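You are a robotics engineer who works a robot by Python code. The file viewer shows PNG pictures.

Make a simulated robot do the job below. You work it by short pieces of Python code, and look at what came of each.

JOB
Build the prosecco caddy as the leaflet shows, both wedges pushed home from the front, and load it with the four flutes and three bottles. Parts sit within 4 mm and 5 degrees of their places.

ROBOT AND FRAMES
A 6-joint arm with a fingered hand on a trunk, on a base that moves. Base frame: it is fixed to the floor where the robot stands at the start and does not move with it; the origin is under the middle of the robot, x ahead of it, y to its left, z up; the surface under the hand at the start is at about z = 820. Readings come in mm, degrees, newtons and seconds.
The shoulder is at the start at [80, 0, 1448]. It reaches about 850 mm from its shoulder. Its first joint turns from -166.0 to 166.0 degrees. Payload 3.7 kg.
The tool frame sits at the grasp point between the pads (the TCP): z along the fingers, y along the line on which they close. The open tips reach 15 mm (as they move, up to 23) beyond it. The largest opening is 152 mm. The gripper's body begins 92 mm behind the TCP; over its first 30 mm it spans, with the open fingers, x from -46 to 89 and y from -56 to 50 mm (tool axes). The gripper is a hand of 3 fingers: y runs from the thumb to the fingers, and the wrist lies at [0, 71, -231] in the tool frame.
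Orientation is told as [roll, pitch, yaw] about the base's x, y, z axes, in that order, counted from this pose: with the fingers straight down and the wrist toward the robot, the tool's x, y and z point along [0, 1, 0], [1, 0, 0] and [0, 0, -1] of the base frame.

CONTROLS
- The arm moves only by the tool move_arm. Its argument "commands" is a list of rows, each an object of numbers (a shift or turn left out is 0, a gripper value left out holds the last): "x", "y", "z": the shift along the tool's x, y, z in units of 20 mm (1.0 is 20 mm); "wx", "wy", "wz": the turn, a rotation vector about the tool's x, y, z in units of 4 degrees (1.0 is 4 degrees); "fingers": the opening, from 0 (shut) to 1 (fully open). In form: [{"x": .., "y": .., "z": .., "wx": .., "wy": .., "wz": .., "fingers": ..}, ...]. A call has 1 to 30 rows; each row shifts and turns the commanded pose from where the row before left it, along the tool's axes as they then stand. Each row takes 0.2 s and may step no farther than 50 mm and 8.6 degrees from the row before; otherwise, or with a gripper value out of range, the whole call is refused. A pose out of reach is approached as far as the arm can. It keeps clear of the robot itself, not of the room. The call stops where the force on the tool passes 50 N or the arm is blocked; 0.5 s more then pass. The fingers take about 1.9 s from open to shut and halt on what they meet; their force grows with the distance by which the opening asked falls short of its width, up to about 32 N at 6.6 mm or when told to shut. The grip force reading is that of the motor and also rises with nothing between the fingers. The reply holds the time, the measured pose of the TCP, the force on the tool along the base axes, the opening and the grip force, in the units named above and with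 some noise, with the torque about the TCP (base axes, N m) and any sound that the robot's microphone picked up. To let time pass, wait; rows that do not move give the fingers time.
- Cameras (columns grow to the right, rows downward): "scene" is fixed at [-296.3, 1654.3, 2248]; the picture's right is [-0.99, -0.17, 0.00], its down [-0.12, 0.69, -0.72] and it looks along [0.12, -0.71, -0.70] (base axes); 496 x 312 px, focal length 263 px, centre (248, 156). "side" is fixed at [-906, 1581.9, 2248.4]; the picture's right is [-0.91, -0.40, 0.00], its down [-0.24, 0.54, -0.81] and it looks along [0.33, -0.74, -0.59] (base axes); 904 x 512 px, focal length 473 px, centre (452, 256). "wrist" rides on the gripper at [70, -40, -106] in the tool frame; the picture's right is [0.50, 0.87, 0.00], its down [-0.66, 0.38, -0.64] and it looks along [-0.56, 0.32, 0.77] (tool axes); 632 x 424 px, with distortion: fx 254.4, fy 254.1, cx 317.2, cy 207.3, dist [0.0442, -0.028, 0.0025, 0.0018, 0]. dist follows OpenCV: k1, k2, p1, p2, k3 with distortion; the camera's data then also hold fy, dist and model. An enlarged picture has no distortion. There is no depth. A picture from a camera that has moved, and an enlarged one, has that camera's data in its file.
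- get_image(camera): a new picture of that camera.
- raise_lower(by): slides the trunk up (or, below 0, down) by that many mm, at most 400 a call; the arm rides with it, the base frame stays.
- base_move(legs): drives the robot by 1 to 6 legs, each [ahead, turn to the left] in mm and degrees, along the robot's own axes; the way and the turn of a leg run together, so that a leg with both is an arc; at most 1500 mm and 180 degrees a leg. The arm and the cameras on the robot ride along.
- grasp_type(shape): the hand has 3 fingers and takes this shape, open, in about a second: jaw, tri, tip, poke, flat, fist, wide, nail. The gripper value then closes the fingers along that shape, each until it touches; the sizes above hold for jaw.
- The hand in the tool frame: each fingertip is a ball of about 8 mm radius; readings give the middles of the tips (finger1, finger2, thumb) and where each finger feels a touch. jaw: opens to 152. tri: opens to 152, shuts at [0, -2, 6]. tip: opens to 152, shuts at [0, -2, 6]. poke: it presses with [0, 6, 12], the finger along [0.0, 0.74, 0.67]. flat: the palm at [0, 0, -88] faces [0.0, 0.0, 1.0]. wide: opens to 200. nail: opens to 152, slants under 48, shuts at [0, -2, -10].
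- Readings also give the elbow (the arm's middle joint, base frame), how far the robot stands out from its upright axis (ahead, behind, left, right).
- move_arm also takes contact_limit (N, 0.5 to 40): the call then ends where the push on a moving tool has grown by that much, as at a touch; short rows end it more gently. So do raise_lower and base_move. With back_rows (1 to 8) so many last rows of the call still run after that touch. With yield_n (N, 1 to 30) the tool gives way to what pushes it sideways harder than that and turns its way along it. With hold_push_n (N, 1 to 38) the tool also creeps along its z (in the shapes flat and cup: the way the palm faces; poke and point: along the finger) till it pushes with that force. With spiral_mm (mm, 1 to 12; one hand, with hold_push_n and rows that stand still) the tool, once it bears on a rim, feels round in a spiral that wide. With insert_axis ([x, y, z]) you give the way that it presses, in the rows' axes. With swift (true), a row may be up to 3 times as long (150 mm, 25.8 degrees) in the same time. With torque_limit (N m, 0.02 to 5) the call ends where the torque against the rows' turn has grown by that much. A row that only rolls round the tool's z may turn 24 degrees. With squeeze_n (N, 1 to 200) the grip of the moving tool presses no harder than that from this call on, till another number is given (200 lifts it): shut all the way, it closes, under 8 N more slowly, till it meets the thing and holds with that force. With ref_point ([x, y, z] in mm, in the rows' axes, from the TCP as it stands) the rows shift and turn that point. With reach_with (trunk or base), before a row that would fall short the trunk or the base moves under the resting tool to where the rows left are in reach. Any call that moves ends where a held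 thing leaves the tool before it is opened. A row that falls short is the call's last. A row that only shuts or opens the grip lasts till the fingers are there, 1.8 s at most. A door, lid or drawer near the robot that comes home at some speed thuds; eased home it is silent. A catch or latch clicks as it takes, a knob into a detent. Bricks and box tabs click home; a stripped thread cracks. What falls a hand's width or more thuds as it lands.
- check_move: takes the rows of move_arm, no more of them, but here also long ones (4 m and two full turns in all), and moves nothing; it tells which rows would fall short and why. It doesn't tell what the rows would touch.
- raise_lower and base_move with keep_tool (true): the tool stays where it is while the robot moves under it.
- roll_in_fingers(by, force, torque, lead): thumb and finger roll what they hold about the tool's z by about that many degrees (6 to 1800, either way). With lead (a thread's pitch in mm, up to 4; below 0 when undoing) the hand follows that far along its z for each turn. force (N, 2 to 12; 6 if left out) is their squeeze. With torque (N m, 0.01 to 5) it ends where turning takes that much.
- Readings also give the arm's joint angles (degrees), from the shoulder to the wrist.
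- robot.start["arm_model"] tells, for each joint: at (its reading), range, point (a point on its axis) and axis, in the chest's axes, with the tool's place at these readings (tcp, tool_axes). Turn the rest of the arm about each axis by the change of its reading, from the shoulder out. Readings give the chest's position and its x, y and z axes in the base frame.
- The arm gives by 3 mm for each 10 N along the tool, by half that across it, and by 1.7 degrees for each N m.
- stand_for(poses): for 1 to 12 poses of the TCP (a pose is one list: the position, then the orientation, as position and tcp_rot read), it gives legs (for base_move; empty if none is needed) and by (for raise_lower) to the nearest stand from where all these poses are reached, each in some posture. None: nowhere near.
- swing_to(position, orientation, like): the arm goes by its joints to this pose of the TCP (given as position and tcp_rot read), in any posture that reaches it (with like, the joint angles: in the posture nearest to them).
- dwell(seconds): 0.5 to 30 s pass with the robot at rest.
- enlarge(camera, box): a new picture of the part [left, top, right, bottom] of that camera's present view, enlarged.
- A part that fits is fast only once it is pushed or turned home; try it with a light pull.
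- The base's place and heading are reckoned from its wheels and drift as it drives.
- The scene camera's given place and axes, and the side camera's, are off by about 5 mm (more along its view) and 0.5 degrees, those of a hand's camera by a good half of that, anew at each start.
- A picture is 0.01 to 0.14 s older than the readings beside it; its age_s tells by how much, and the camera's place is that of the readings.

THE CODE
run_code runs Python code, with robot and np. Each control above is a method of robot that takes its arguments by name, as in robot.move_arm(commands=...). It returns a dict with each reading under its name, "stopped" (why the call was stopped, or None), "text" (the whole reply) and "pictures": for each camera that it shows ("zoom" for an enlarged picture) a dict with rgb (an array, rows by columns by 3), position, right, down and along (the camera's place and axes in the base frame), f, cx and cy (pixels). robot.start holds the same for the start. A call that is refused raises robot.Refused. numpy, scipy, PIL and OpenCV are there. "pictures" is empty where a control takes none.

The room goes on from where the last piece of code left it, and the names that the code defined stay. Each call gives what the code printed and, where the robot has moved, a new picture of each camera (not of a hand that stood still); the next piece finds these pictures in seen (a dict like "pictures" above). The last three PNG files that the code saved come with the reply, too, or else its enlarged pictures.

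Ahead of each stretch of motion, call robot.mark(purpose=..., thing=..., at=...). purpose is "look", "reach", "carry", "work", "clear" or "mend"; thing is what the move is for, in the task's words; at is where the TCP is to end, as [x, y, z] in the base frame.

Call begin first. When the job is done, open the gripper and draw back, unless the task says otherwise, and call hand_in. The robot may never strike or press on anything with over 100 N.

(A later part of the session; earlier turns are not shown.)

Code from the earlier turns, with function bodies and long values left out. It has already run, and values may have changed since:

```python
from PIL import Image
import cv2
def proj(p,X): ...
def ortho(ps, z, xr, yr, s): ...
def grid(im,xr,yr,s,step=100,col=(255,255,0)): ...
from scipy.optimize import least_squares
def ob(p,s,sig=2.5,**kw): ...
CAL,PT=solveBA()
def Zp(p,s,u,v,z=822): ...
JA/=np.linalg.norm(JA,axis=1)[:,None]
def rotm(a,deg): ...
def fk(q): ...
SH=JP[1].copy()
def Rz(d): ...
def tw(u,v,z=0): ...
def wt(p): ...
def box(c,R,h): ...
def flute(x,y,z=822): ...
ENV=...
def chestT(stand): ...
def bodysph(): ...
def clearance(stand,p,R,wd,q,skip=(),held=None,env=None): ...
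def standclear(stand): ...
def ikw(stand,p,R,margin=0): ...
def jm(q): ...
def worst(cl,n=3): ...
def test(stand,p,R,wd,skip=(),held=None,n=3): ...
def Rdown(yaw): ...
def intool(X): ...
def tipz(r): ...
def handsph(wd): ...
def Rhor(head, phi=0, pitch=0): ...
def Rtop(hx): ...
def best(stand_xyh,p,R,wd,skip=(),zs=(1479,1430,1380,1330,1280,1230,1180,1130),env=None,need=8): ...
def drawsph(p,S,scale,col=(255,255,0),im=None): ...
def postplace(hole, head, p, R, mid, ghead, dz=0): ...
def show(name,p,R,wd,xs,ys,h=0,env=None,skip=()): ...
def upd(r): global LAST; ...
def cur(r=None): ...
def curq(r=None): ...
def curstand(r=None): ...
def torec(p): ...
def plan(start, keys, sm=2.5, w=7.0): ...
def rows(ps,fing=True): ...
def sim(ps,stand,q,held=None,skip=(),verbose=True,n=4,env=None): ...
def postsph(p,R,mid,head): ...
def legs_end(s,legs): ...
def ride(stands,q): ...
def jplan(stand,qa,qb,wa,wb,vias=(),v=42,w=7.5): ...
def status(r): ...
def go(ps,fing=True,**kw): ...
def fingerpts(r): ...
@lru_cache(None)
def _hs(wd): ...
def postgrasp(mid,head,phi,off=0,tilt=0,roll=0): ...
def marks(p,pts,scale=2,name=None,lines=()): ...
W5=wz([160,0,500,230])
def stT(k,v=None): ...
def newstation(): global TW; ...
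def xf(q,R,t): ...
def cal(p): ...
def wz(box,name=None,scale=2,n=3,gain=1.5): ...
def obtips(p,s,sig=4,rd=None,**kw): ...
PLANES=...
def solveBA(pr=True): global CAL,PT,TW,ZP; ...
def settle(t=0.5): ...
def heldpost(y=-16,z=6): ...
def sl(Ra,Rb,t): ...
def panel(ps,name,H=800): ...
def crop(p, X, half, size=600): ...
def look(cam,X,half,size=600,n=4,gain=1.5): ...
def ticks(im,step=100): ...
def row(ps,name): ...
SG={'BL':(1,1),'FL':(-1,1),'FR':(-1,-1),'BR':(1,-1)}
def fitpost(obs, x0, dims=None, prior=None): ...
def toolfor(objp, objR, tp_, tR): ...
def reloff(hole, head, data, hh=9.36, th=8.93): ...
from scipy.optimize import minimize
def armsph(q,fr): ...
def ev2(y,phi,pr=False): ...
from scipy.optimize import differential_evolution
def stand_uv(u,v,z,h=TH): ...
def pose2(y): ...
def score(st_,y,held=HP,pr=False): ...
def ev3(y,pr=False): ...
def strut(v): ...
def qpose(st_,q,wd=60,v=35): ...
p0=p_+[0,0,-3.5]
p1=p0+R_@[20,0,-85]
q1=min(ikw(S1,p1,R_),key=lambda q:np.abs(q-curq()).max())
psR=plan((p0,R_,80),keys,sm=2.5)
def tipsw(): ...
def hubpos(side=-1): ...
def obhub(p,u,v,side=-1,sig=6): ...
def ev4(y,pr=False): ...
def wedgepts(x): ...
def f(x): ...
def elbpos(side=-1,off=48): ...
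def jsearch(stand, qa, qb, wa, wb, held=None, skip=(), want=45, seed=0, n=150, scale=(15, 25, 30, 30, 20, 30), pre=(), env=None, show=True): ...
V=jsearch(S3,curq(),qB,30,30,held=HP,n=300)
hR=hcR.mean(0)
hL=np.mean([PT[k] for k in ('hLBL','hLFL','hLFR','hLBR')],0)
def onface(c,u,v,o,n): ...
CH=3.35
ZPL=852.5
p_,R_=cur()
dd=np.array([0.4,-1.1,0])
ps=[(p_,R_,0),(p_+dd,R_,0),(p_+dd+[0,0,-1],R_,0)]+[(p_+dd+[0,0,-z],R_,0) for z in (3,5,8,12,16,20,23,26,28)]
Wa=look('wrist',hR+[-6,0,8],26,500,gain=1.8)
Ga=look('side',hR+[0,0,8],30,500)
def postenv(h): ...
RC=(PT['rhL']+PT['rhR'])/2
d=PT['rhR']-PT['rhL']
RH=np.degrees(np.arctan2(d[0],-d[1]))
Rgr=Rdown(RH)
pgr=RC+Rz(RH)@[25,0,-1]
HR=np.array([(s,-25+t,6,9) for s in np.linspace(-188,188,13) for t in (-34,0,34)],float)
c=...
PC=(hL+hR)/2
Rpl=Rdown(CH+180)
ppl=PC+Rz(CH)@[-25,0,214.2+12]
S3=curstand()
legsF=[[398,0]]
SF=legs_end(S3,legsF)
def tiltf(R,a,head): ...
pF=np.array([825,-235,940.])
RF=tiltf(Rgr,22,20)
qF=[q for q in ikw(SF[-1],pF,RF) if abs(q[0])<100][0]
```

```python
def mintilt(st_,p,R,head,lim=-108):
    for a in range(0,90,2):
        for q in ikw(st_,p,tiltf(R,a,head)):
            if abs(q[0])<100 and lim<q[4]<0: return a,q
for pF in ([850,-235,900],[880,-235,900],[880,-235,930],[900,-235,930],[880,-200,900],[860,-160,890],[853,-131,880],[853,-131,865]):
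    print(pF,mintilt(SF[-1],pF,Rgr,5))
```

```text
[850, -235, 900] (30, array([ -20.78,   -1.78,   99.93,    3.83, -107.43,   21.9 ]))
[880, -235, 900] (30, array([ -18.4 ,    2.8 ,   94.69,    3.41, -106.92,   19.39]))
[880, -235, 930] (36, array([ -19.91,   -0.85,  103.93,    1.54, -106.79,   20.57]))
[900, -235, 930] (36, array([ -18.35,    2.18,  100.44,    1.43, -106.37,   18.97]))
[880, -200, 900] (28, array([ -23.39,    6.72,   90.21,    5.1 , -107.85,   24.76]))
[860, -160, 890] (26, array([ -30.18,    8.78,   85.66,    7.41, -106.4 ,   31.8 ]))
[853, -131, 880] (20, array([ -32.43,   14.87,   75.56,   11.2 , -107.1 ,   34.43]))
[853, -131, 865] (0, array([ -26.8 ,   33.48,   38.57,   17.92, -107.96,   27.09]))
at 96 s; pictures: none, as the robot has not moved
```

```python
SFe=SF[-1]
ENV['rests']=[box([*(RC[:2]+Rz(RH)[:2,:2]@[0,s]),831],Rz(RH),[50,12,9]) for s in (-133,133)]
ER={k:ENV[k] for k in ('wall','postL','postR','botA','botB','botC','pink1','pink2','rests','mill','crank')}
def poser(y): return np.array(y[:3]),Rz(y[3])@tiltf(Rgr@rotm(np.array([0,1.,0]),y[5]),y[4],RH)
def scr(y,want,pr=False,st_=None):
    st_=st_ or SFe;p,R=poser(y);b=-200
    for q in ikw(st_,p,R,0):
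        if abs(q[0])>100 or q[4]>0: continue
        cl=clearance(st_,p,R,110,q,held=HR,env=ER);cl[('rests','held')]+=want-0.6*(y[2]-pgr[2])+5;cl[('rests','fing')]+=20
        m=min(min(cl.values()),(q[4]+113)*6,(q[2]-13.5)*2)
        if m>b: b=m;bq=q;bc=cl
    if pr and b>-200: print(round(b,1),np.round(y),np.round(bq),worst(bc,2))
    return b
y=np.array([*pgr,0,0,0.]);scr(y,30,True);PATH=[y.copy()];dprev=np.zeros(5)
for h in [865,885,910,940,975,1010,1050,1090,1130,1165]:
    yp=y.copy();yp[2]=h
    def f(d):
        yy=yp+np.array([d[0],d[1],0,d[2],d[3],d[4]]);return -min(scr(yy,30),30)+0.002*(d[0]**2+d[1]**2)+0.02*(d[2]**2+d[3]**2*.3+3*(yy[5])**2)+0.002*yy[3]**2
    d0=np.array([12,3,-1,5,0.])
    d=minimize(f,d0,method='Nelder-Mead',options=dict(maxfev=350,initial_simplex=np.vstack([d0,d0+np.diag([10,10,-3,4,2])]))).x
    y=yp+np.array([d[0],d[1],0,d[2],d[3],d[4]]);scr(y,30,pr=True);PATH.append(y.copy())
```

```text
31.2 [ 853. -131.  851.    0.    0.    0.] [ -27.   37.   29.   17. -102.   25.] [(('rests', 'held'), 31), (('botA', 'held'), 35)]
30.1 [ 853. -131.  865.    0.   -0.   -0.] [ -27.   33.   39.   18. -108.   27.] [(('botA', 'held'), 35), (('wall', 'arm'), 36)]
30.0 [ 882. -125.  885.   -4.    6.   -4.] [ -28.   34.   43.   15. -108.   34.] [(('botA', 'held'), 30), (('wall', 'arm'), 30)]
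30.0 [ 915. -110.  910.   -2.   14.   -5.] [ -30.   34.   49.   11. -108.   36.] [(('rests', 'held'), 30), (('wall', 'arm'), 30)]
30.0 [ 920. -105.  940.   -3.   28.    0.] [ -32.   22.   77.    7. -108.   37.] [(('rests', 'held'), 39), (('botA', 'held'), 40)]
30.0 [ 923. -102.  975.   -3.   38.    0.] [ -36.   17.   89.    2. -108.   39.] [(('rests', 'held'), 45), (('wall', 'fing'), 45)]
30.0 [ 923. -101. 1010.   -3.   46.    0.] [ -39.   15.   98.   -4. -108.   40.] [(('wall', 'fing'), 47), (('rests', 'held'), 54)]
30.0 [ 925. -100. 1050.   -3.   54.    0.] [ -42.   13.  106.  -10. -108.   40.] [(('wall', 'fing'), 48), (('wall', 'held'), 55)]
30.0 [ 926.  -99. 1090.   -2.   61.    0.] [ -44.   12.  112.  -16. -108.   39.] [(('wall', 'fing'), 50), (('wall', 'held'), 55)]
30.0 [ 927.  -99. 1130.   -2.   68.    0.] [ -46.   11.  117.  -21. -108.   38.] [(('wall', 'fing'), 53), (('wall', 'held'), 57)]
30.0 [ 928.  -99. 1165.   -1.   73.    0.] [ -48.   12.  121.  -26. -108.   36.] [(('wall', 'fing'), 54), (('wall', 'held'), 57)]
at 96 s; pictures: none, as the robot has not moved
```

```python
ER2={k:ENV[k] for k in ('wall','postL','postR','botA','pink1','pink2','plate','rail','mill')}
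def ridecl(y,pr=False):
    p,R=poser([*y[:3],0,y[3],0]);b=-200
    for q in ikw(SFe,p,R):
        if abs(q[0])>100 or q[4]>0: continue
        m=min(min(min(clearance(s_,pp,RR,130,q,env=ER2).values()) for s_,(pp,RR) in zip(SF[::2]+[SFe],ride(SF[::2]+[SFe],q))),(q[4]+113)*12)
        if m>b: b=m;bq=q
    if pr: print(round(b),np.round(y),np.round(bq))
    return b
for zr in ((900,960),(960,1060)):
    s=differential_evolution(lambda y:-ridecl(y),[(850,930),(-290,-180),zr,(20,70)],popsize=6,maxiter=10,seed=1,polish=False);ridecl(s.x,True)
```

```text
36 [ 926. -209.  945.   35.] [ -20.    9.   96.    2. -109.   21.]
36 [ 855. -251. 1059.   59.] [ -28.  -15.  136.   -9. -104.   24.]
at 96 s; pictures: none, as the robot has not moved
```

```python
yF=[918,-210,945,37];ridecl(yF,True);pF,RF=poser([*yF[:3],0,yF[3],0]);qF=[q for q in ikw(SFe,pF,RF) if abs(q[0])<100][0]
o2=sim([(p,R,130) for p,R in ride(SF,qF)],SF,qF,n=5)
p_,R_=cur();p0=p_.copy();p1=p0+R_@[10,-5,-85];q1=min(ikw(S3,p1,R_),key=lambda q:np.abs(q-curq()).max())
V=jsearch(S3,q1,qF,80,130,n=150)
psR=plan((p0,R_,76),[(p0+R_@[0,0,-40],R_,76,25),(p1,R_,80,35)]+jplan(S3,q1,qF,80,130,vias=V),sm=2.5);o=sim(psR,S3,curq(),n=6);print(np.round([p for p,_,_ in psR][::3]).tolist())
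```

```text
30 [ 918 -210  945   37] [ -21.    6.   98.    1. -107.   22.]
  rows 9 max step 0 jm 8 min|q5| 107 q0 [ -21.    6.   98.    1. -107.   22.] q1 [ -21.    6.   98.    1. -107.   22.]
   [('postR/arm', 30, 9), ('plate/fing', 35, 0), ('rail/fing', 36, 8), ('postL/hand', 44, 4), ('wall/fing', 58, 9)]
  cost 275 [[29.0, -5.0, 89.0, 56.0, -95.0, -9.0], [-0.0, -1.0, 119.0, 20.0, -112.0, 4.0]]
  rows 22 max step 7 jm 8 min|q5| 78 q0 [ 34.  10.  42. 101. -78. -40.] q1 [ -21.    6.   98.    1. -107.   22.]
   [('postR/fing', 6, 1), ('pink2/fing', 15, 0), ('plate/fing', 35, 22), ('pink2/hand', 54, 0), ('plate/hand', 58, 2), ('table/fing', 66, 22)]
[[606.0, -444.0, 962.0], [561.0, -446.0, 963.0], [525.0, -410.0, 969.0], [523.0, -356.0, 965.0], [516.0, -319.0, 958.0], [512.0, -297.0, 956.0], [518.0, -277.0, 959.0], [522.0, -248.0, 947.0]]
at 96 s; pictures: none, as the robot has not moved
```

```python
psR=plan((p0,R_,84),[(p0+R_@[0,0,-40],R_,84,25),(p1,R_,84,35)]+jplan(S3,q1,qF,84,130,vias=V),sm=2.5)
robot.mark(purpose='clear',thing='second post',at=torec(p1))
r=upd(robot.move_arm(commands=rows([(p_,R_,0),(p_+[0,0,2.5],R_,0)],False)+[{'fingers':84/152}]));status(r);print(r['fingertips'],r.get('touch'))
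if not r['stopped'] and r['width']>74:
    r=go(psR[:6])
    if not r['stopped']:
        robot.mark(purpose='reach',thing='rail',at=torec(psR[-1][0]))
        r=go(psR[5:])
SF=legs_end(curstand(),legsF);o2=sim([(p,R,130) for p,R in ride(SF,curq())],SF,curq(),n=5);print(np.round(SF[-1]))
```

```text
stop: None | p [ 605.5 -441.8  961.6] rot [ 91.1   0.3 -85.2] w 88.4 g 0.0 F [0.0, 0.1, -0.4] T [0.01, 0.0, -0.02] q [ 34.   9.  44. 101. -78. -39.] stand [  63.1 -408.4    5.1 1474.4]
[[43.2, 25.9, 7.0], [-43.0, 25.3, 6.6], [0.1, -55.6, 6.3]] None
stop: None | p [ 523.4 -429.1  969.7] rot [ 89.4  -1.9 -80.6] w 84.5 g 0.0 F [1.5, 0.5, -0.1] T [0.03, -0.02, -0.01] q [ 44.  -6.  67.  89. -88. -30.] stand [  62.9 -408.2    5.1 1474.4]
  err [-1.4  0.4  0.4] [0.1 0.4 0.1]
stop: None | p [ 520.5 -245.3  945.9] rot [  0.  -36.8   5.2] w 129.8 g 0.0 F [-0.2, 0.4, 0.4] T [0.01, 0.03, 0.01] q [ -21.    6.   99.    1. -108.   22.] stand [  62.9 -408.4    5.1 1474.4]
  err [-1.   0.2  0.9] [-0.   0.2  0.4]
  rows 9 max step 0 jm 8 min|q5| 108 q0 [ -21.    6.   99.    1. -108.   22.] q1 [ -21.    6.   99.    1. -108.   22.]
   [('postR/arm', 30, 9), ('plate/fing', 36, 0), ('rail/fing', 36, 8), ('postL/hand', 44, 4), ('wall/fing', 59, 9)]
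[ 459. -373.    5. 1474.]
at 103 s; pictures: scene, wrist, side
```

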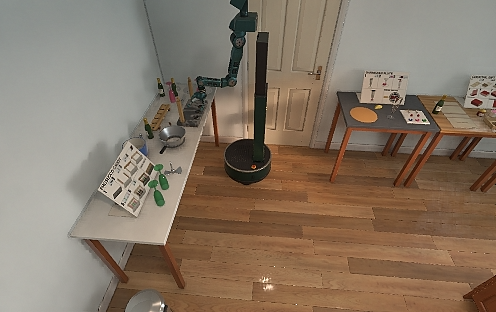

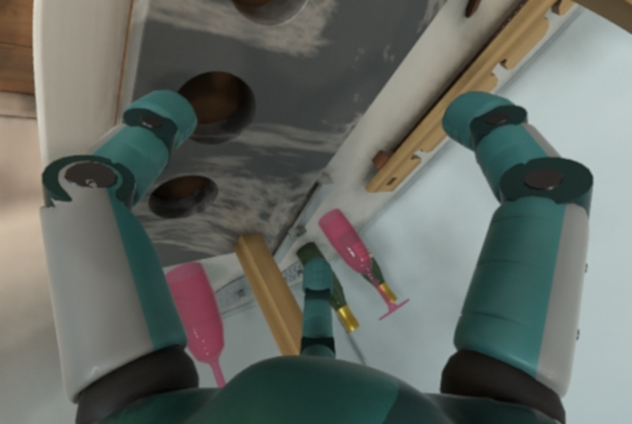

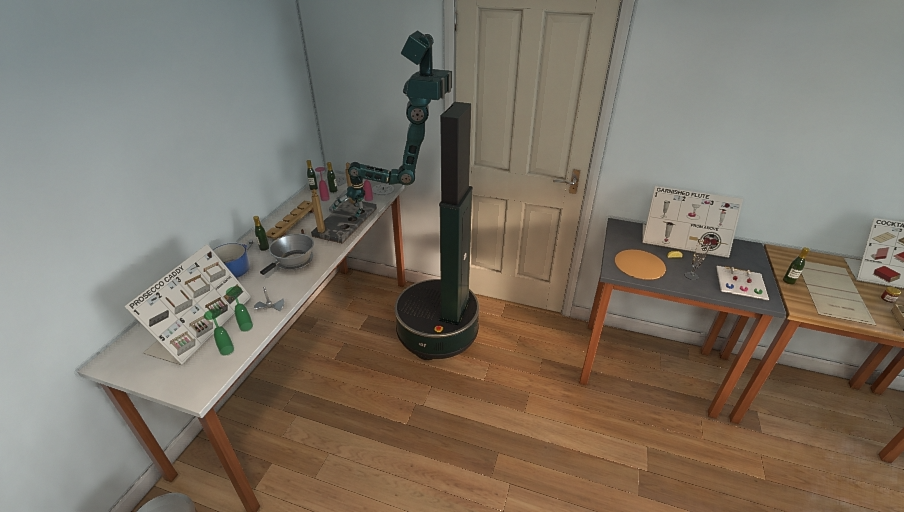

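```python
robot.mark(purpose='reach',thing='rail',at=torec(ride(SF,curq())[-1][0]))
r=upd(robot.base_move(legs=legsF));print(r['stopped']);r=settle();newstation()
W19=wz([0,0,450,330]);marks(W19,{k:PT[k] for k in ('BR','rhL','rhR','rc1','rc2','btB','pk1','pk2','barh','bar1','bar2')},2,'a.png')
G7=look('side',hubpos(),70,500,n=2);H7=look('scene',hubpos(),70,500,n=2);row([G7,H7],'b.png')
```

```text
None
stop: None | p [ 911.5 -212.1  946.2] rot [  0.2 -36.8   5.1] w 129.9 g 0.0 F [-0.5, -0.5, 0.8] T [0.01, 0.02, -0.03] q [ -21.    6.   99.    1. -108.   22.] stand [ 452.6 -374.5    5.1 1474.5]
at 106 s; pictures: scene, wrist, side, a.png, b.png
```

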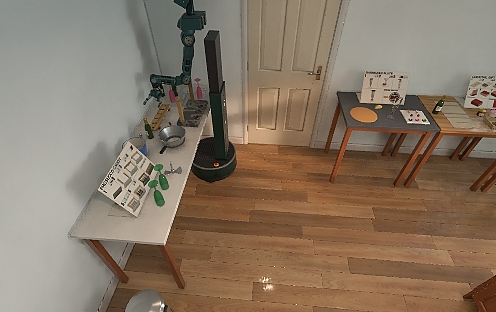

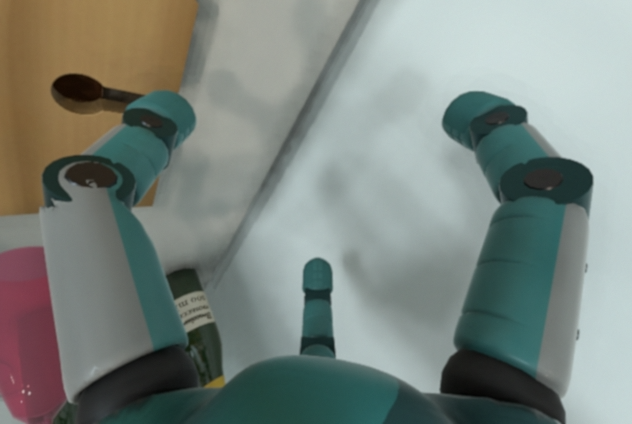

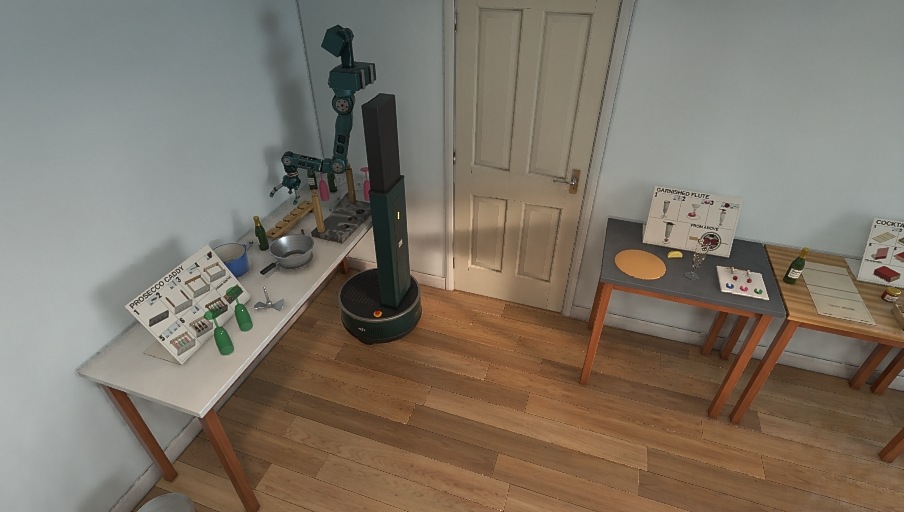

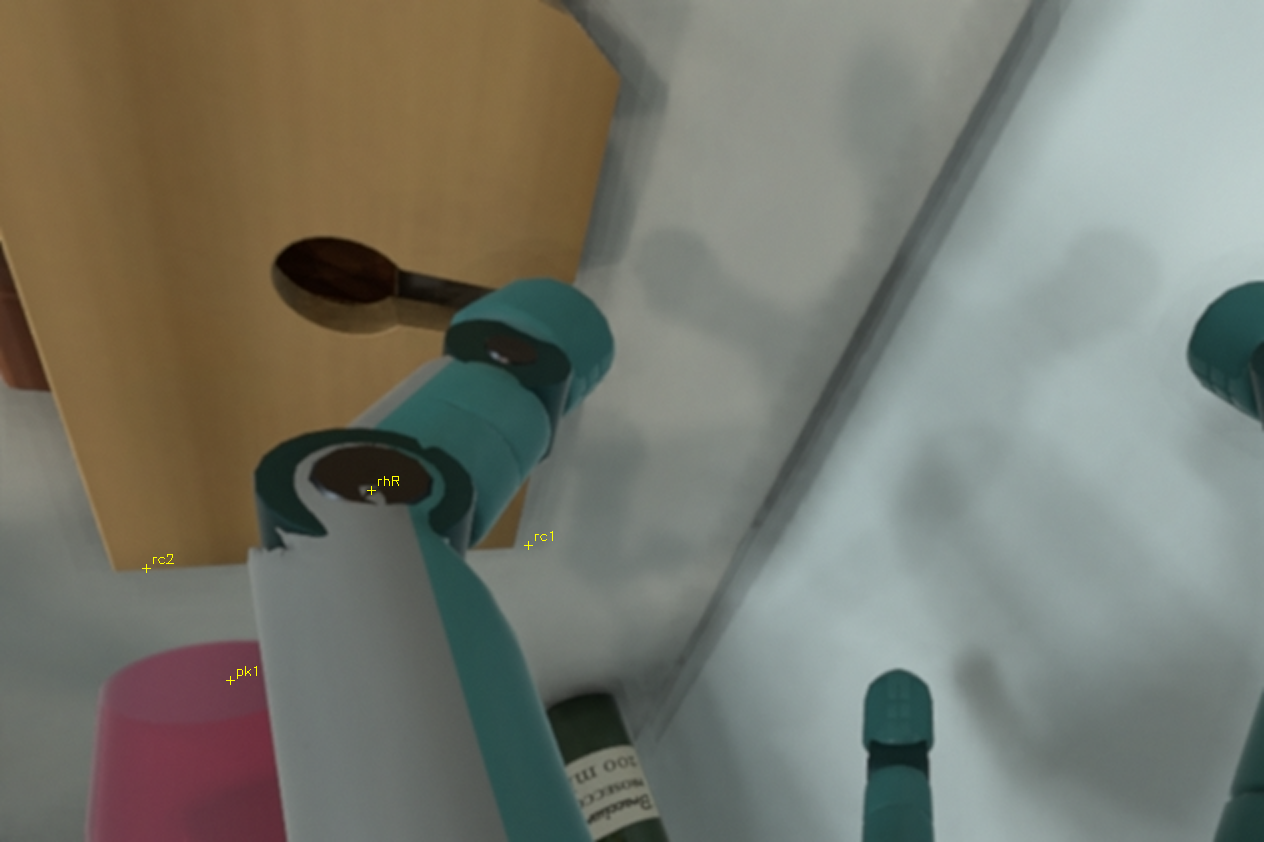

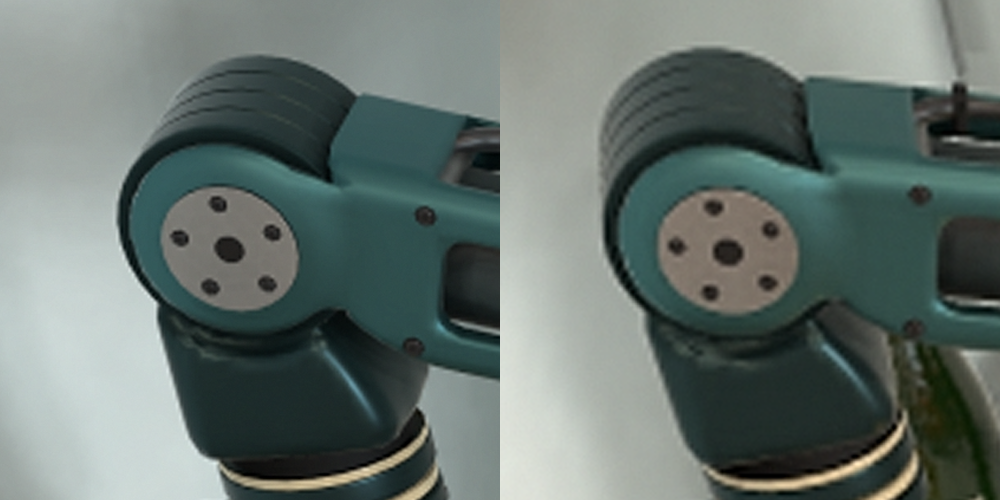

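```python
obhub(G7,229,250,sig=4);obhub(H7,228,252,sig=4)
ob(W19,2,3,rc1=(515,547),rc2=(115,571),m2r=(621,77));ob(W5,2,3,m2r=(417,680));PLANES['rail'].append('m2r')
solveBA(False);SFe=curstand();print(np.round(SFe,1))
RC=(PT['rhL']+PT['rhR'])/2;d=PT['rhR']-PT['rhL'];RH=np.degrees(np.arctan2(d[0],-d[1]));print(RC,RH)
for k in ('m2r','rc1','rc2','rc4'): print(k,Rz(-RH)@(PT[k]-RC))
Rgr=Rdown(RH);pgr=RC+Rz(RH)@[25,0,-1]
keys=[(*poser([915,-160,915,0,20,-2]),140,25),(*poser([885,-132,890,0,8,-3]),150,18),(*poser([*(pgr+[5,0,22]),0,2,0]),152,14)]
ps=plan((*cur(),130),keys,sm=2);o=sim(ps,SFe,curq(),n=6);print(np.round(o['qs'][:,[2,4]]).T if o else '')
```

```text
cost 43.0 480 {'plate': np.float64(852.6214773973142), 'table': np.float64(821.7879549606433), 'rail': np.float64(852.5276531493926)} 
 {'side': array([-2.24, -2.9 , -3.11, -0.29,  0.24,  0.01]), 'scene': array([ 0.8 , -2.12, -9.14, -0.06, -0.1 , -0.15]), 'wrist': array([-1.21,  0.95,  0.79, -0.12, -0.06, -0.17])} 
 {0: array([0., 0., 0.]), 1: array([10.07, -4.5 ,  0.28]), 2: array([ 2.79, -0.05,  0.01]), 3: array([18.86,  7.34,  0.48]), 4: array([20.27,  9.68,  0.48]), 5: array([-10.26, -18.04,   1.13]), 6: array([-6.47, -7.28,  0.9 ])}
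[ 457.3 -371.7    4.9 1474.5]
[ 828.16 -133.36  852.58] 4.824148960389566
m2r [ 41.94 -48.67   0.  ]
rc1 [  41.62 -194.79   -0.13]
rc2 [ -41.62 -194.61   -0.12]
rc4 [ 41.09 194.55  -0.05]
  rows 10 max step 10 jm 2 min|q5| 108 q0 [ -21.    6.   99.    1. -108.   21.] q1 [ -27.   31.   46.   17. -111.   28.]
   [('rail/fing', 7, 8), ('postR/arm', 30, 0), ('table/fing', 34, 10), ('wall/arm', 38, 7), ('rests/fing', 52, 10), ('wall/fing', 52, 3)]
[[  99.   97.   91.   81.   72.   64.   57.   51.   49.   47.   46.]
 [-108. -109. -111. -113. -113. -113. -113. -112. -111. -111. -111.]]
at 106 s; pictures: none, as the robot has not moved
```

```python
keys=[(*poser([920,-155,917,0,21,-2]),140,25),(*poser([890,-128,892,0,9,-3]),150,18),(*poser([*(pgr+[4,2,20]),0,1,-1]),152,14)]
ps=plan((*cur(),130),keys,sm=2);o=sim(ps,SFe,curq(),n=4)
if o and o['jm']>1.5:
    robot.mark(purpose='reach',thing='rail',at=torec(ps[-1][0]))
    r=go(ps);r=settle();print(r['fingertips'])
    W20=wz([100,0,632,340])
    xr=(750,930);yr=(-260,-20);s=5
    im=grid(ortho([cal(W20)],852.5,xr,yr,s),xr,yr,s,20)
    for pt_ in ([41.5,24],[41.5,48],[41.5,-24],[41.5,-48],[0,36],[0,-36],[-41.5,0],[0,-108]):
        X=RC+Rz(RH)@[*pt_,0];cv2.circle(im,(int((yr[1]-X[1])*s),int((xr[1]-X[0])*s)),3,(255,0,0),-1)
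    Image.fromarray(im).save('a.png')
```

```text
rows 11 max step 9 jm 3 min|q5| 108 q0 [ -21.    6.   99.    1. -108.   21.] q1 [ -28.   33.   42.   17. -110.   29.]
   [('rail/fing', 7, 9), ('postR/arm', 30, 0), ('table/fing', 34, 11), ('wall/arm', 36, 8)]
stop: None | p [ 858.5 -128.9  870.4] rot [-0.8 -0.9  4.9] w 151.2 g 0.1 F [-0.2, 0.1, 0.6] T [0.01, 0.02, 0.01] q [ -27.   33.   42.   17. -110.   28.] stand [ 456.8 -371.8    4.9 1474.5]
  err [ 1.4  0.3 -1.2] [0.2 0.1 0.1]
stop: None | p [ 858.7 -129.   870.5] rot [-0.8 -0.8  4.9] w 151.2 g 0.0 F [0.5, -0.1, 1.0] T [-0.02, 0.03, -0.01] q [ -27.   33.   42.   17. -110.   28.] stand [ 456.9 -371.7    4.9 1474.5]
[[72.3, 41.4, 5.7], [-72.7, 41.8, 6.3], [0.1, -84.0, 6.1]]
at 109 s; pictures: scene, wrist, side, a.png
```

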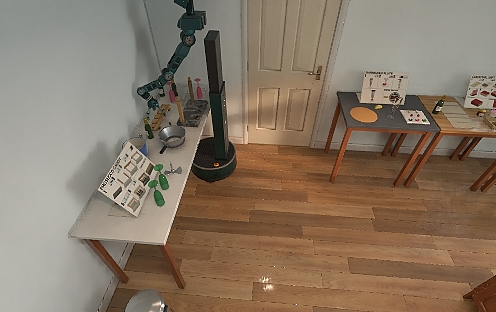

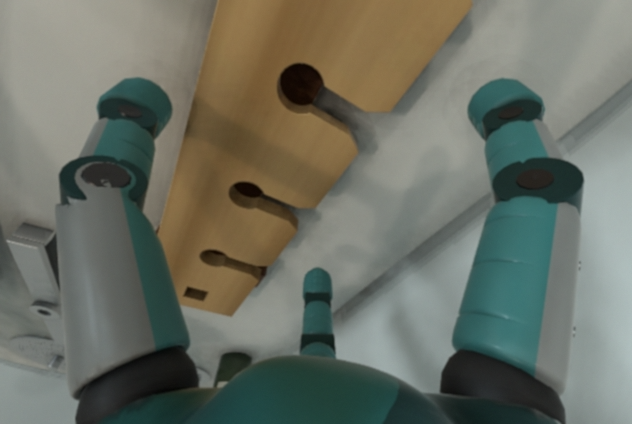

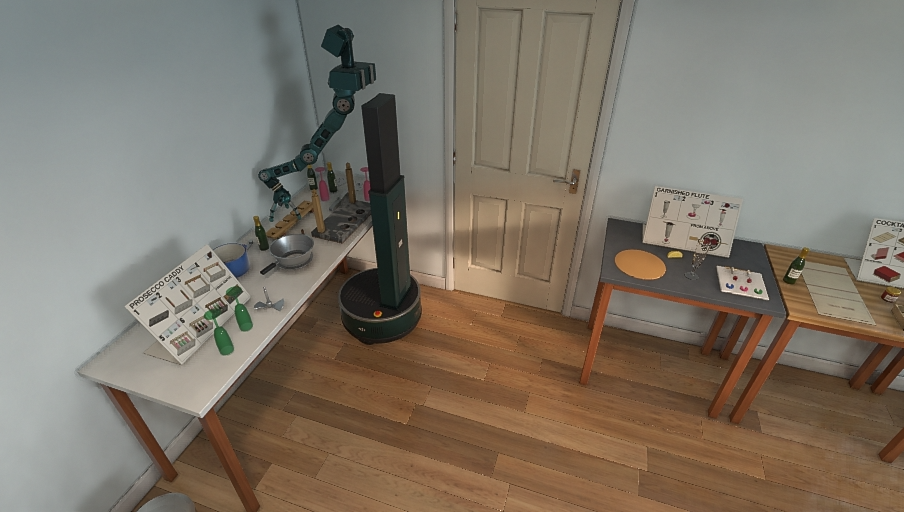

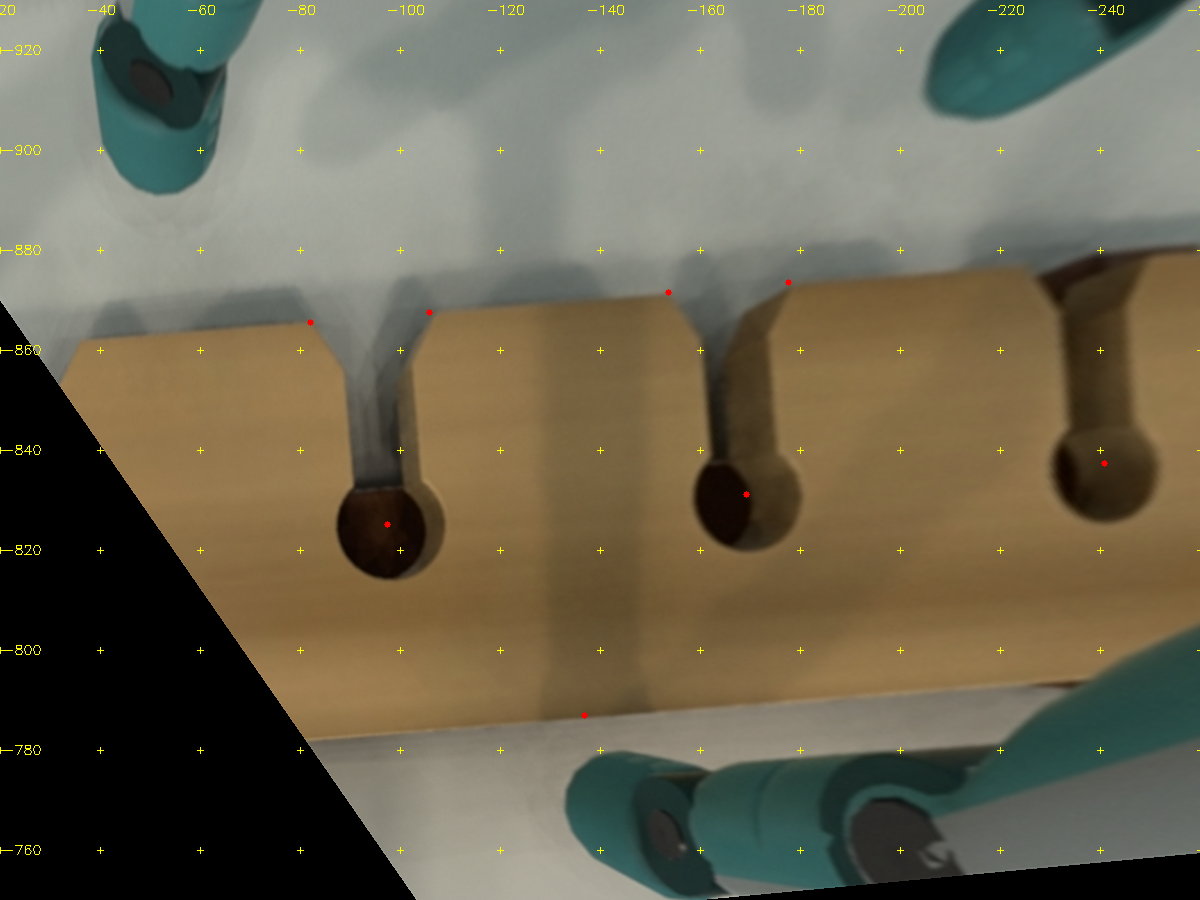

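```python
pgr=RC+Rz(RH)@[25,-0.3,-1]
ps=plan((*cur(),152),[(pgr+[1,0,10],Rgr,152,8),(pgr,Rgr,152,6)],sm=1.5)
robot.mark(purpose='reach',thing='rail',at=torec(pgr))
r=go(ps)
e=pgr-cur()[0]
if not r['stopped'] and np.linalg.norm(e)<3:
    p_,R_=cur()
    r=upd(robot.move_arm(commands=rows([(p_,R_,152),(p_+e*(np.abs(e)>0.6),R_,146)])+[{'fingers':0.0}],squeeze_n=24));status(r);print(r['fingertips'],r.get('touch'))
    for i in range(2): r=settle(0.6);print(r['fingertips'],r.get('touch'))
    W21=wz([60,0,572,340],'a.png')
```

```text
stop: None | p [ 852.4 -131.4  852. ] rot [-0.5 -0.3  4.7] w 151.2 g 0.1 F [-0.3, -0.3, 0.0] T [0.0, -0.02, 0.01] q [ -27.   35.   32.   17. -103.   26.] stand [ 456.9 -371.7    4.9 1474.5]
  err [-0.7  0.1  0.4] [-0.5 -0.3 -0.1]
stop: None | p [ 853.7 -130.6  852. ] rot [-0.3 -0.5  4.7] w 80.1 g 24.2 F [-0.2, -0.4, 0.0] T [-0.03, -0.05, 0.0] q [ -27.   35.   32.   17. -103.   26.] stand [ 457.2 -371.5    4.9 1474.5]
[[33.1, 19.9, 5.8], [-32.8, 19.6, 5.6], [0.6, -63.8, 6.2]] [[35.5, 18.1, 3.0], [-35.8, 18.0, 3.1], [-0.1, -58.6, 5.1]]
stop: None | p [ 853.8 -130.6  852. ] rot [-0.3 -0.5  4.7] w 80.1 g 24.0 F [0.4, 0.6, 0.4] T [0.0, -0.04, -0.03] q [ -27.   35.   32.   17. -103.   26.] stand [ 457.2 -371.5    4.9 1474.5]
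[[33.1, 19.9, 5.8], [-32.8, 19.6, 5.6], [0.6, -63.8, 6.2]] [[36.3, 18.2, 3.0], [-34.3, 17.8, 2.7], [-0.1, -59.7, 4.8]]
stop: None | p [ 853.7 -130.6  852. ] rot [-0.3 -0.5  4.7] w 80.1 g 24.2 F [-0.1, -0.2, -0.9] T [-0.02, -0.05, 0.0] q [ -27.   35.   32.   17. -103.   26.] stand [ 457.2 -371.5    4.9 1474.5]
[[33.1, 19.9, 5.8], [-32.8, 19.6, 5.6], [0.6, -63.8, 6.2]] [[36.1, 18.7, 2.8], [-34.7, 18.2, 3.8], [0.0, -59.2, 4.6]]
at 114 s; pictures: scene, wrist, side, a.png
```

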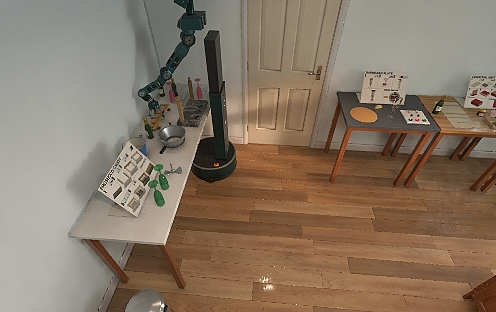

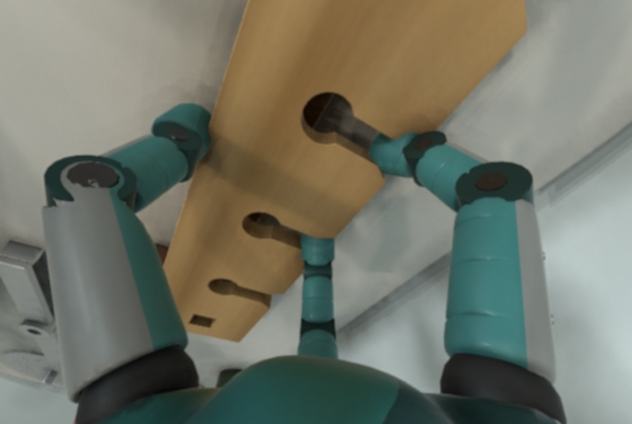

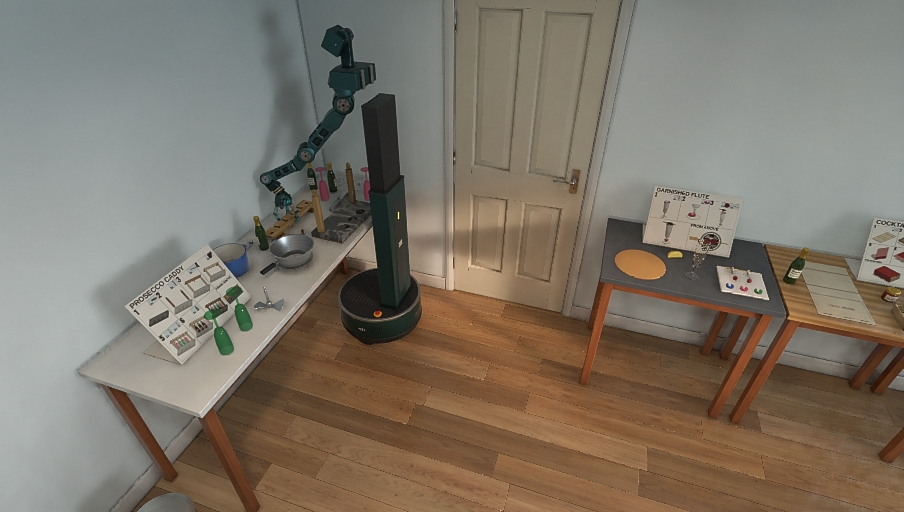

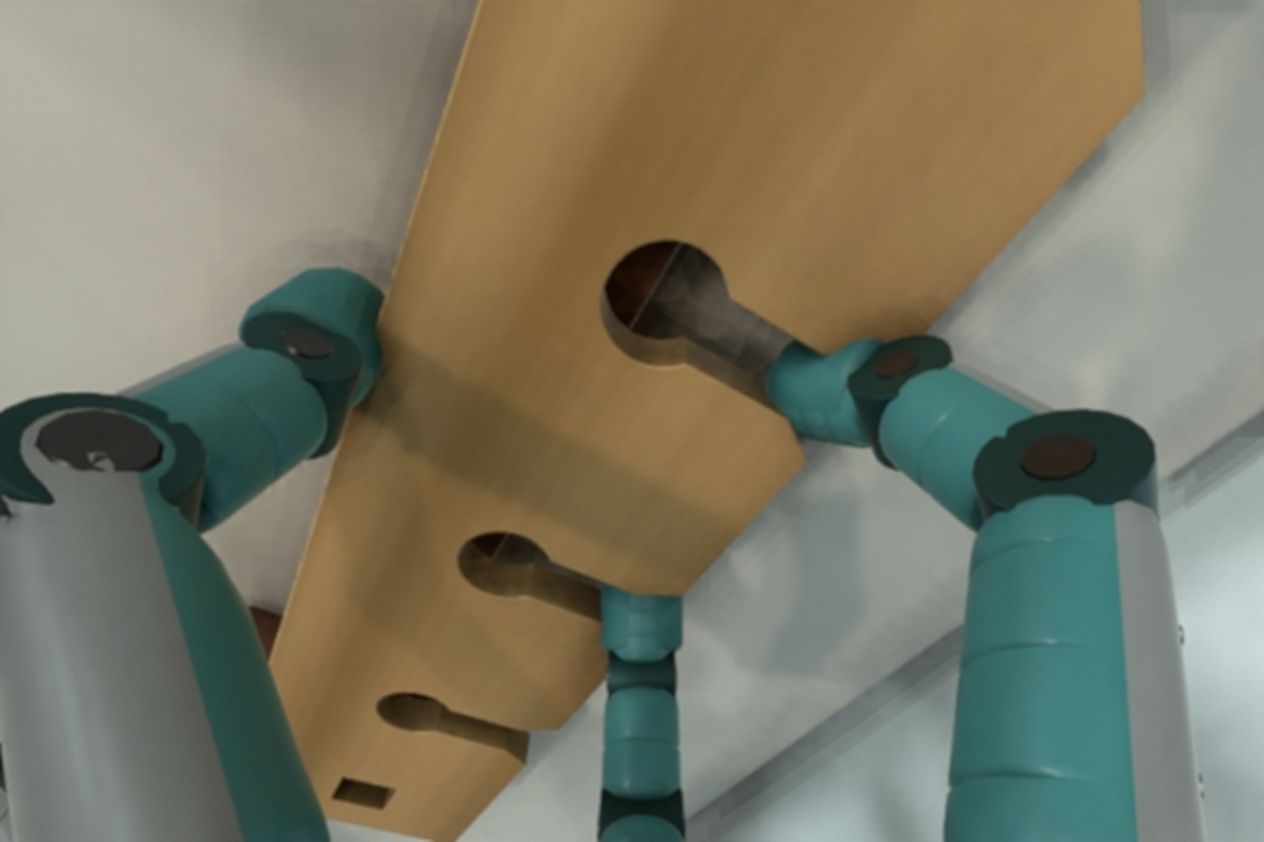

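```python
print([np.round(cur()[1].T@(Zp(W21,2,u,v,852.5)-cur()[0]),1) for u,v in ((804,457),(683,596),(1144,94),(463,841),(364,794))])
HR=np.array([(s,-16.5+t,5.5,8.5) for s in np.linspace(-188,188,15) for t in (-35,0,35)],float)
ENV.pop('rail');SFe=curstand();p_,R_=cur()
Yx=[[858,-130,866,0,0,0],[888,-122,887,-3,7,-3],[915,-110,912,-2,16,-3],[920,-105,945,-3,30,0],[920,-102,1010,-3,48,0],[920,-100,1090,-2,63,0],[915,-100,1165,-1,75,0],[905,-100,1225,0,84,0]]
keys=[(*poser(y),100,v) for y,v in zip(Yx,(8,16,22,28,35,35,35,35))]
psX=plan((p_,R_,100),keys,sm=2);o=sim(psX,SFe,curq(),held=HR,n=7);qM=o['q'];print(np.round(o['qs'][:,4]))
print(np.round([min((HR[:,:3]@R.T+p)[:,2]) for p,R,_ in psX]))
for legsG in ([[-110,0],[-220,-48],[-240,0]],):
    SG_=legs_end(SFe,legsG);e=SG_[-1];print(np.round(e),np.round(np.array(e[:2])+Rz(e[2])[:2,0]*80),[round(standclear(s)) for s in SG_[::2]])
    o2=sim([(p,R,100) for p,R in ride(SG_,qM)],SG_,qM,held=HR,n=5)
Rpl=Rdown(CH+180);ppl=PC+Rz(CH)@[-16.5,0,214.2+6+5.5]
for dz in (0,55): test(e,ppl+[0,0,dz],Rpl,100)
```

```text
[array([22.4, 24. , -0.4]), array([-25.8,  25.3,  -0.1]), array([94.9, 25. , -0.8]), array([-193.4,   27.5,    0.8]), array([-172.8,  -17.2,    0.3])]
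  rows 19 max step 10 jm 6 min|q5| 103 q0 [ -27.   36.   32.   17. -103.   26.] q1 [ -54.    9.  130.  -36. -106.   33.]
   [('rests/held', -3, 0), ('table/held', 15, 0), ('table/fing', 15, 0), ('wall/arm', 30, 5), ('botA/held', 31, 4), ('crank/held', 43, 4), ('wall/fing', 49, 9)]
[-103. -103. -105. -107. -108. -108. -109. -109. -110. -109. -108. -107. -107. -107. -107. -107. -107. -107. -107. -106.]
[ 845.  847.  853.  860.  863.  866.  873.  883.  897.  913.  932.  953.  978. 1008. 1041. 1072. 1106. 1140. 1165. 1173.]
[ -29. -147.  -43. 1474.] [  29. -202.] [75, 95, 119, 154, 196, 232, 275, 326, 377, 429]
  rows 18 max step 0 jm 9 min|q5| 106 q0 [ -54.    9.  130.  -36. -106.   33.] q1 [ -54.    9.  130.  -36. -106.   33.]
   [('postR/fing', 47, 11), ('postR/held', 61, 13), ('column/arm', 69, 6), ('postR/arm', 83, 0), ('postL/held', 85, 18)]
   [-36.  38.  78.   7. -76. 170.] jm 2 [(('column', 'arm'), 69), (('postR', 'fing'), 98), (('postL', 'fing'), 98)]
   [-36.  42.  83.   7. -85. 171.] jm 1 [(('column', 'arm'), 69), (('postR', 'fing'), 107), (('postL', 'fing'), 107)]
at 114 s; pictures: none, as the robot has not moved
```

```python
robot.mark(purpose='carry',thing='rail',at=torec(psX[-1][0]))
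r=go(psX[:5],fing=False);print(r['fingertips'],r.get('touch'))
if not r['stopped'] and all(t is not None for t in r['touch']) and abs(r['width']-80)<2:
    r=go(psX[4:],fing=False);print(r['fingertips'],r.get('touch'))
SFe=curstand()
def f(x):
    e=legs_end(SFe,[[-100,0],[-200,x[0]],[x[1],0]])[-1];return np.array(e[:2])+Rz(e[2])[:2,0]*80-[105,-85]
s=least_squares(f,[-60,-270]);legsG=[[-100,0],[-200,float(round(s.x[0],1))],[round(s.x[1]),0]];print(legsG)
SG_=legs_end(SFe,legsG);e=SG_[-1];print(np.round(e),min(standclear(s) for s in SG_))
o2=sim([(p,R,100) for p,R in ride(SG_,curq())],SG_,curq(),held=HR,n=5)
for dz in (0,55): test(e,ppl+[0,0,dz],Rpl,100)
```

```text
stop: None | p [ 873.1 -127.3  877.6] rot [-1.3 -2.7  3.5] w 80.0 g 24.1 F [-0.1, 0.2, -2.6] T [0.02, -0.06, 0.01] q [ -27.   34.   42.   17. -109.   30.] stand [ 457.2 -371.5    4.9 1474.5]
  err [ 0.8 -1.1  1.5] [0.1 0.6 0.2]
[[33.1, 19.9, 5.8], [-32.8, 19.6, 5.6], [0.6, -63.8, 6.2]] [[36.1, 18.3, 3.1], [-34.2, 17.9, 2.8], [-0.1, -58.1, 5.2]]
stop: None | p [ 902.7 -102.2 1225.3] rot [  1.8 -83.6   2.9] w 79.9 g 24.3 F [-0.2, -1.1, -1.7] T [-0.01, 0.02, 0.02] q [ -54.    9.  131.  -36. -107.   33.] stand [ 457.2 -371.5    4.9 1474.5]
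  err [-2.3 -2.2  0.3] [ 0.2  0.4 -0.1]
[[33.1, 19.9, 5.8], [-32.8, 19.6, 5.6], [0.6, -63.8, 6.2]] [[36.0, 17.8, 3.9], [-35.2, 18.0, 2.9], [-0.6, -59.4, 4.3]]
[[-100, 0], [-200, -70.5], [-300, 0]]
[  72.  -12.  -66. 1474.] 74.73843622208062
  rows 22 max step 0 jm 8 min|q5| 107 q0 [ -54.    9.  131.  -36. -107.   33.] q1 [ -54.    9.  131.  -36. -107.   33.]
   [('postR/held', 63, 19), ('column/arm', 69, 8), ('postR/hand', 76, 15), ('postR/fing', 78, 11), ('postR/arm', 81, 0)]
   [-42.  31.  91.  17. -86. 157.] jm 15 [(('column', 'arm'), 69), (('postR', 'fing'), 98), (('postL', 'fing'), 98)]
   [-42.  35.  96.  17. -95. 160.] jm 12 [(('column', 'arm'), 69), (('postR', 'fing'), 107), (('postL', 'fing'), 107)]
at 119 s; pictures: scene, wrist, side
```

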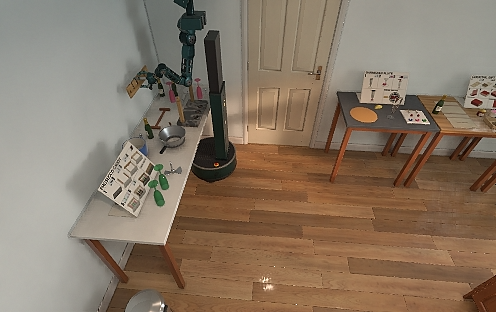

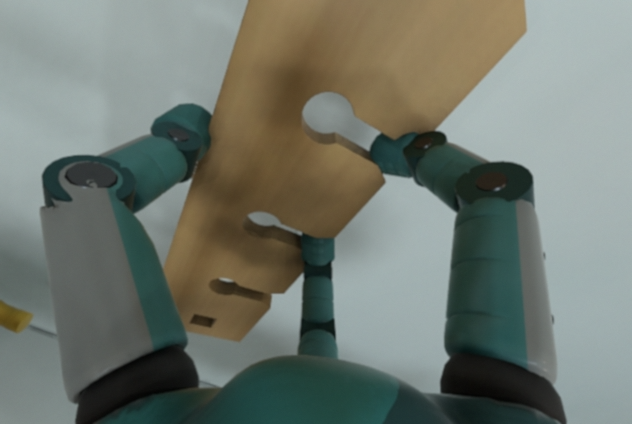

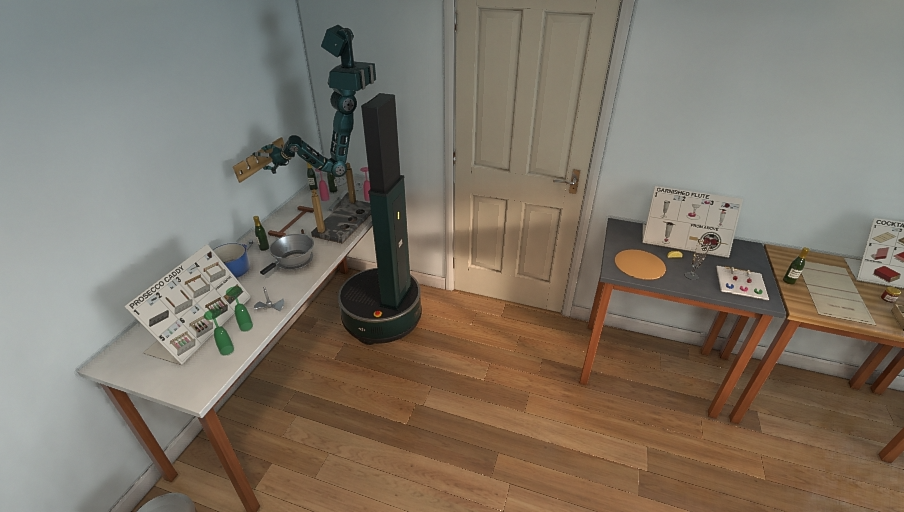

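```python
robot.mark(purpose='carry',thing='rail',at=torec(ride(SG_,curq())[-1][0]))
r=upd(robot.base_move(legs=legsG));print(r['stopped']);r=settle();newstation()
def shpos(side=-1,off=57):
    q=curq();fr=fk(q)[2];c,Rc=chestT(curstand());return c+Rc@SH+side*off*(Rc@fr[0][0]@JA[1])
row([G7:=look('side',hubpos(),90,500,n=2),H7:=look('scene',hubpos(),90,500,n=2),G8:=look('side',elbpos(),90,500,n=2),H8:=look('scene',elbpos(),90,500,n=2)],'b.png')
```

```text
None
stop: None | p [ 477.7 -358.9 1225.1] rot [  1.9 -83.7 -70.4] w 79.9 g 24.1 F [0.5, 0.2, -1.8] T [0.02, -0.02, 0.02] q [ -54.    9.  131.  -36. -107.   33.] stand [  92.1  -11.4  -68.3 1474.7]
at 126 s; pictures: scene, wrist, side, b.png
```

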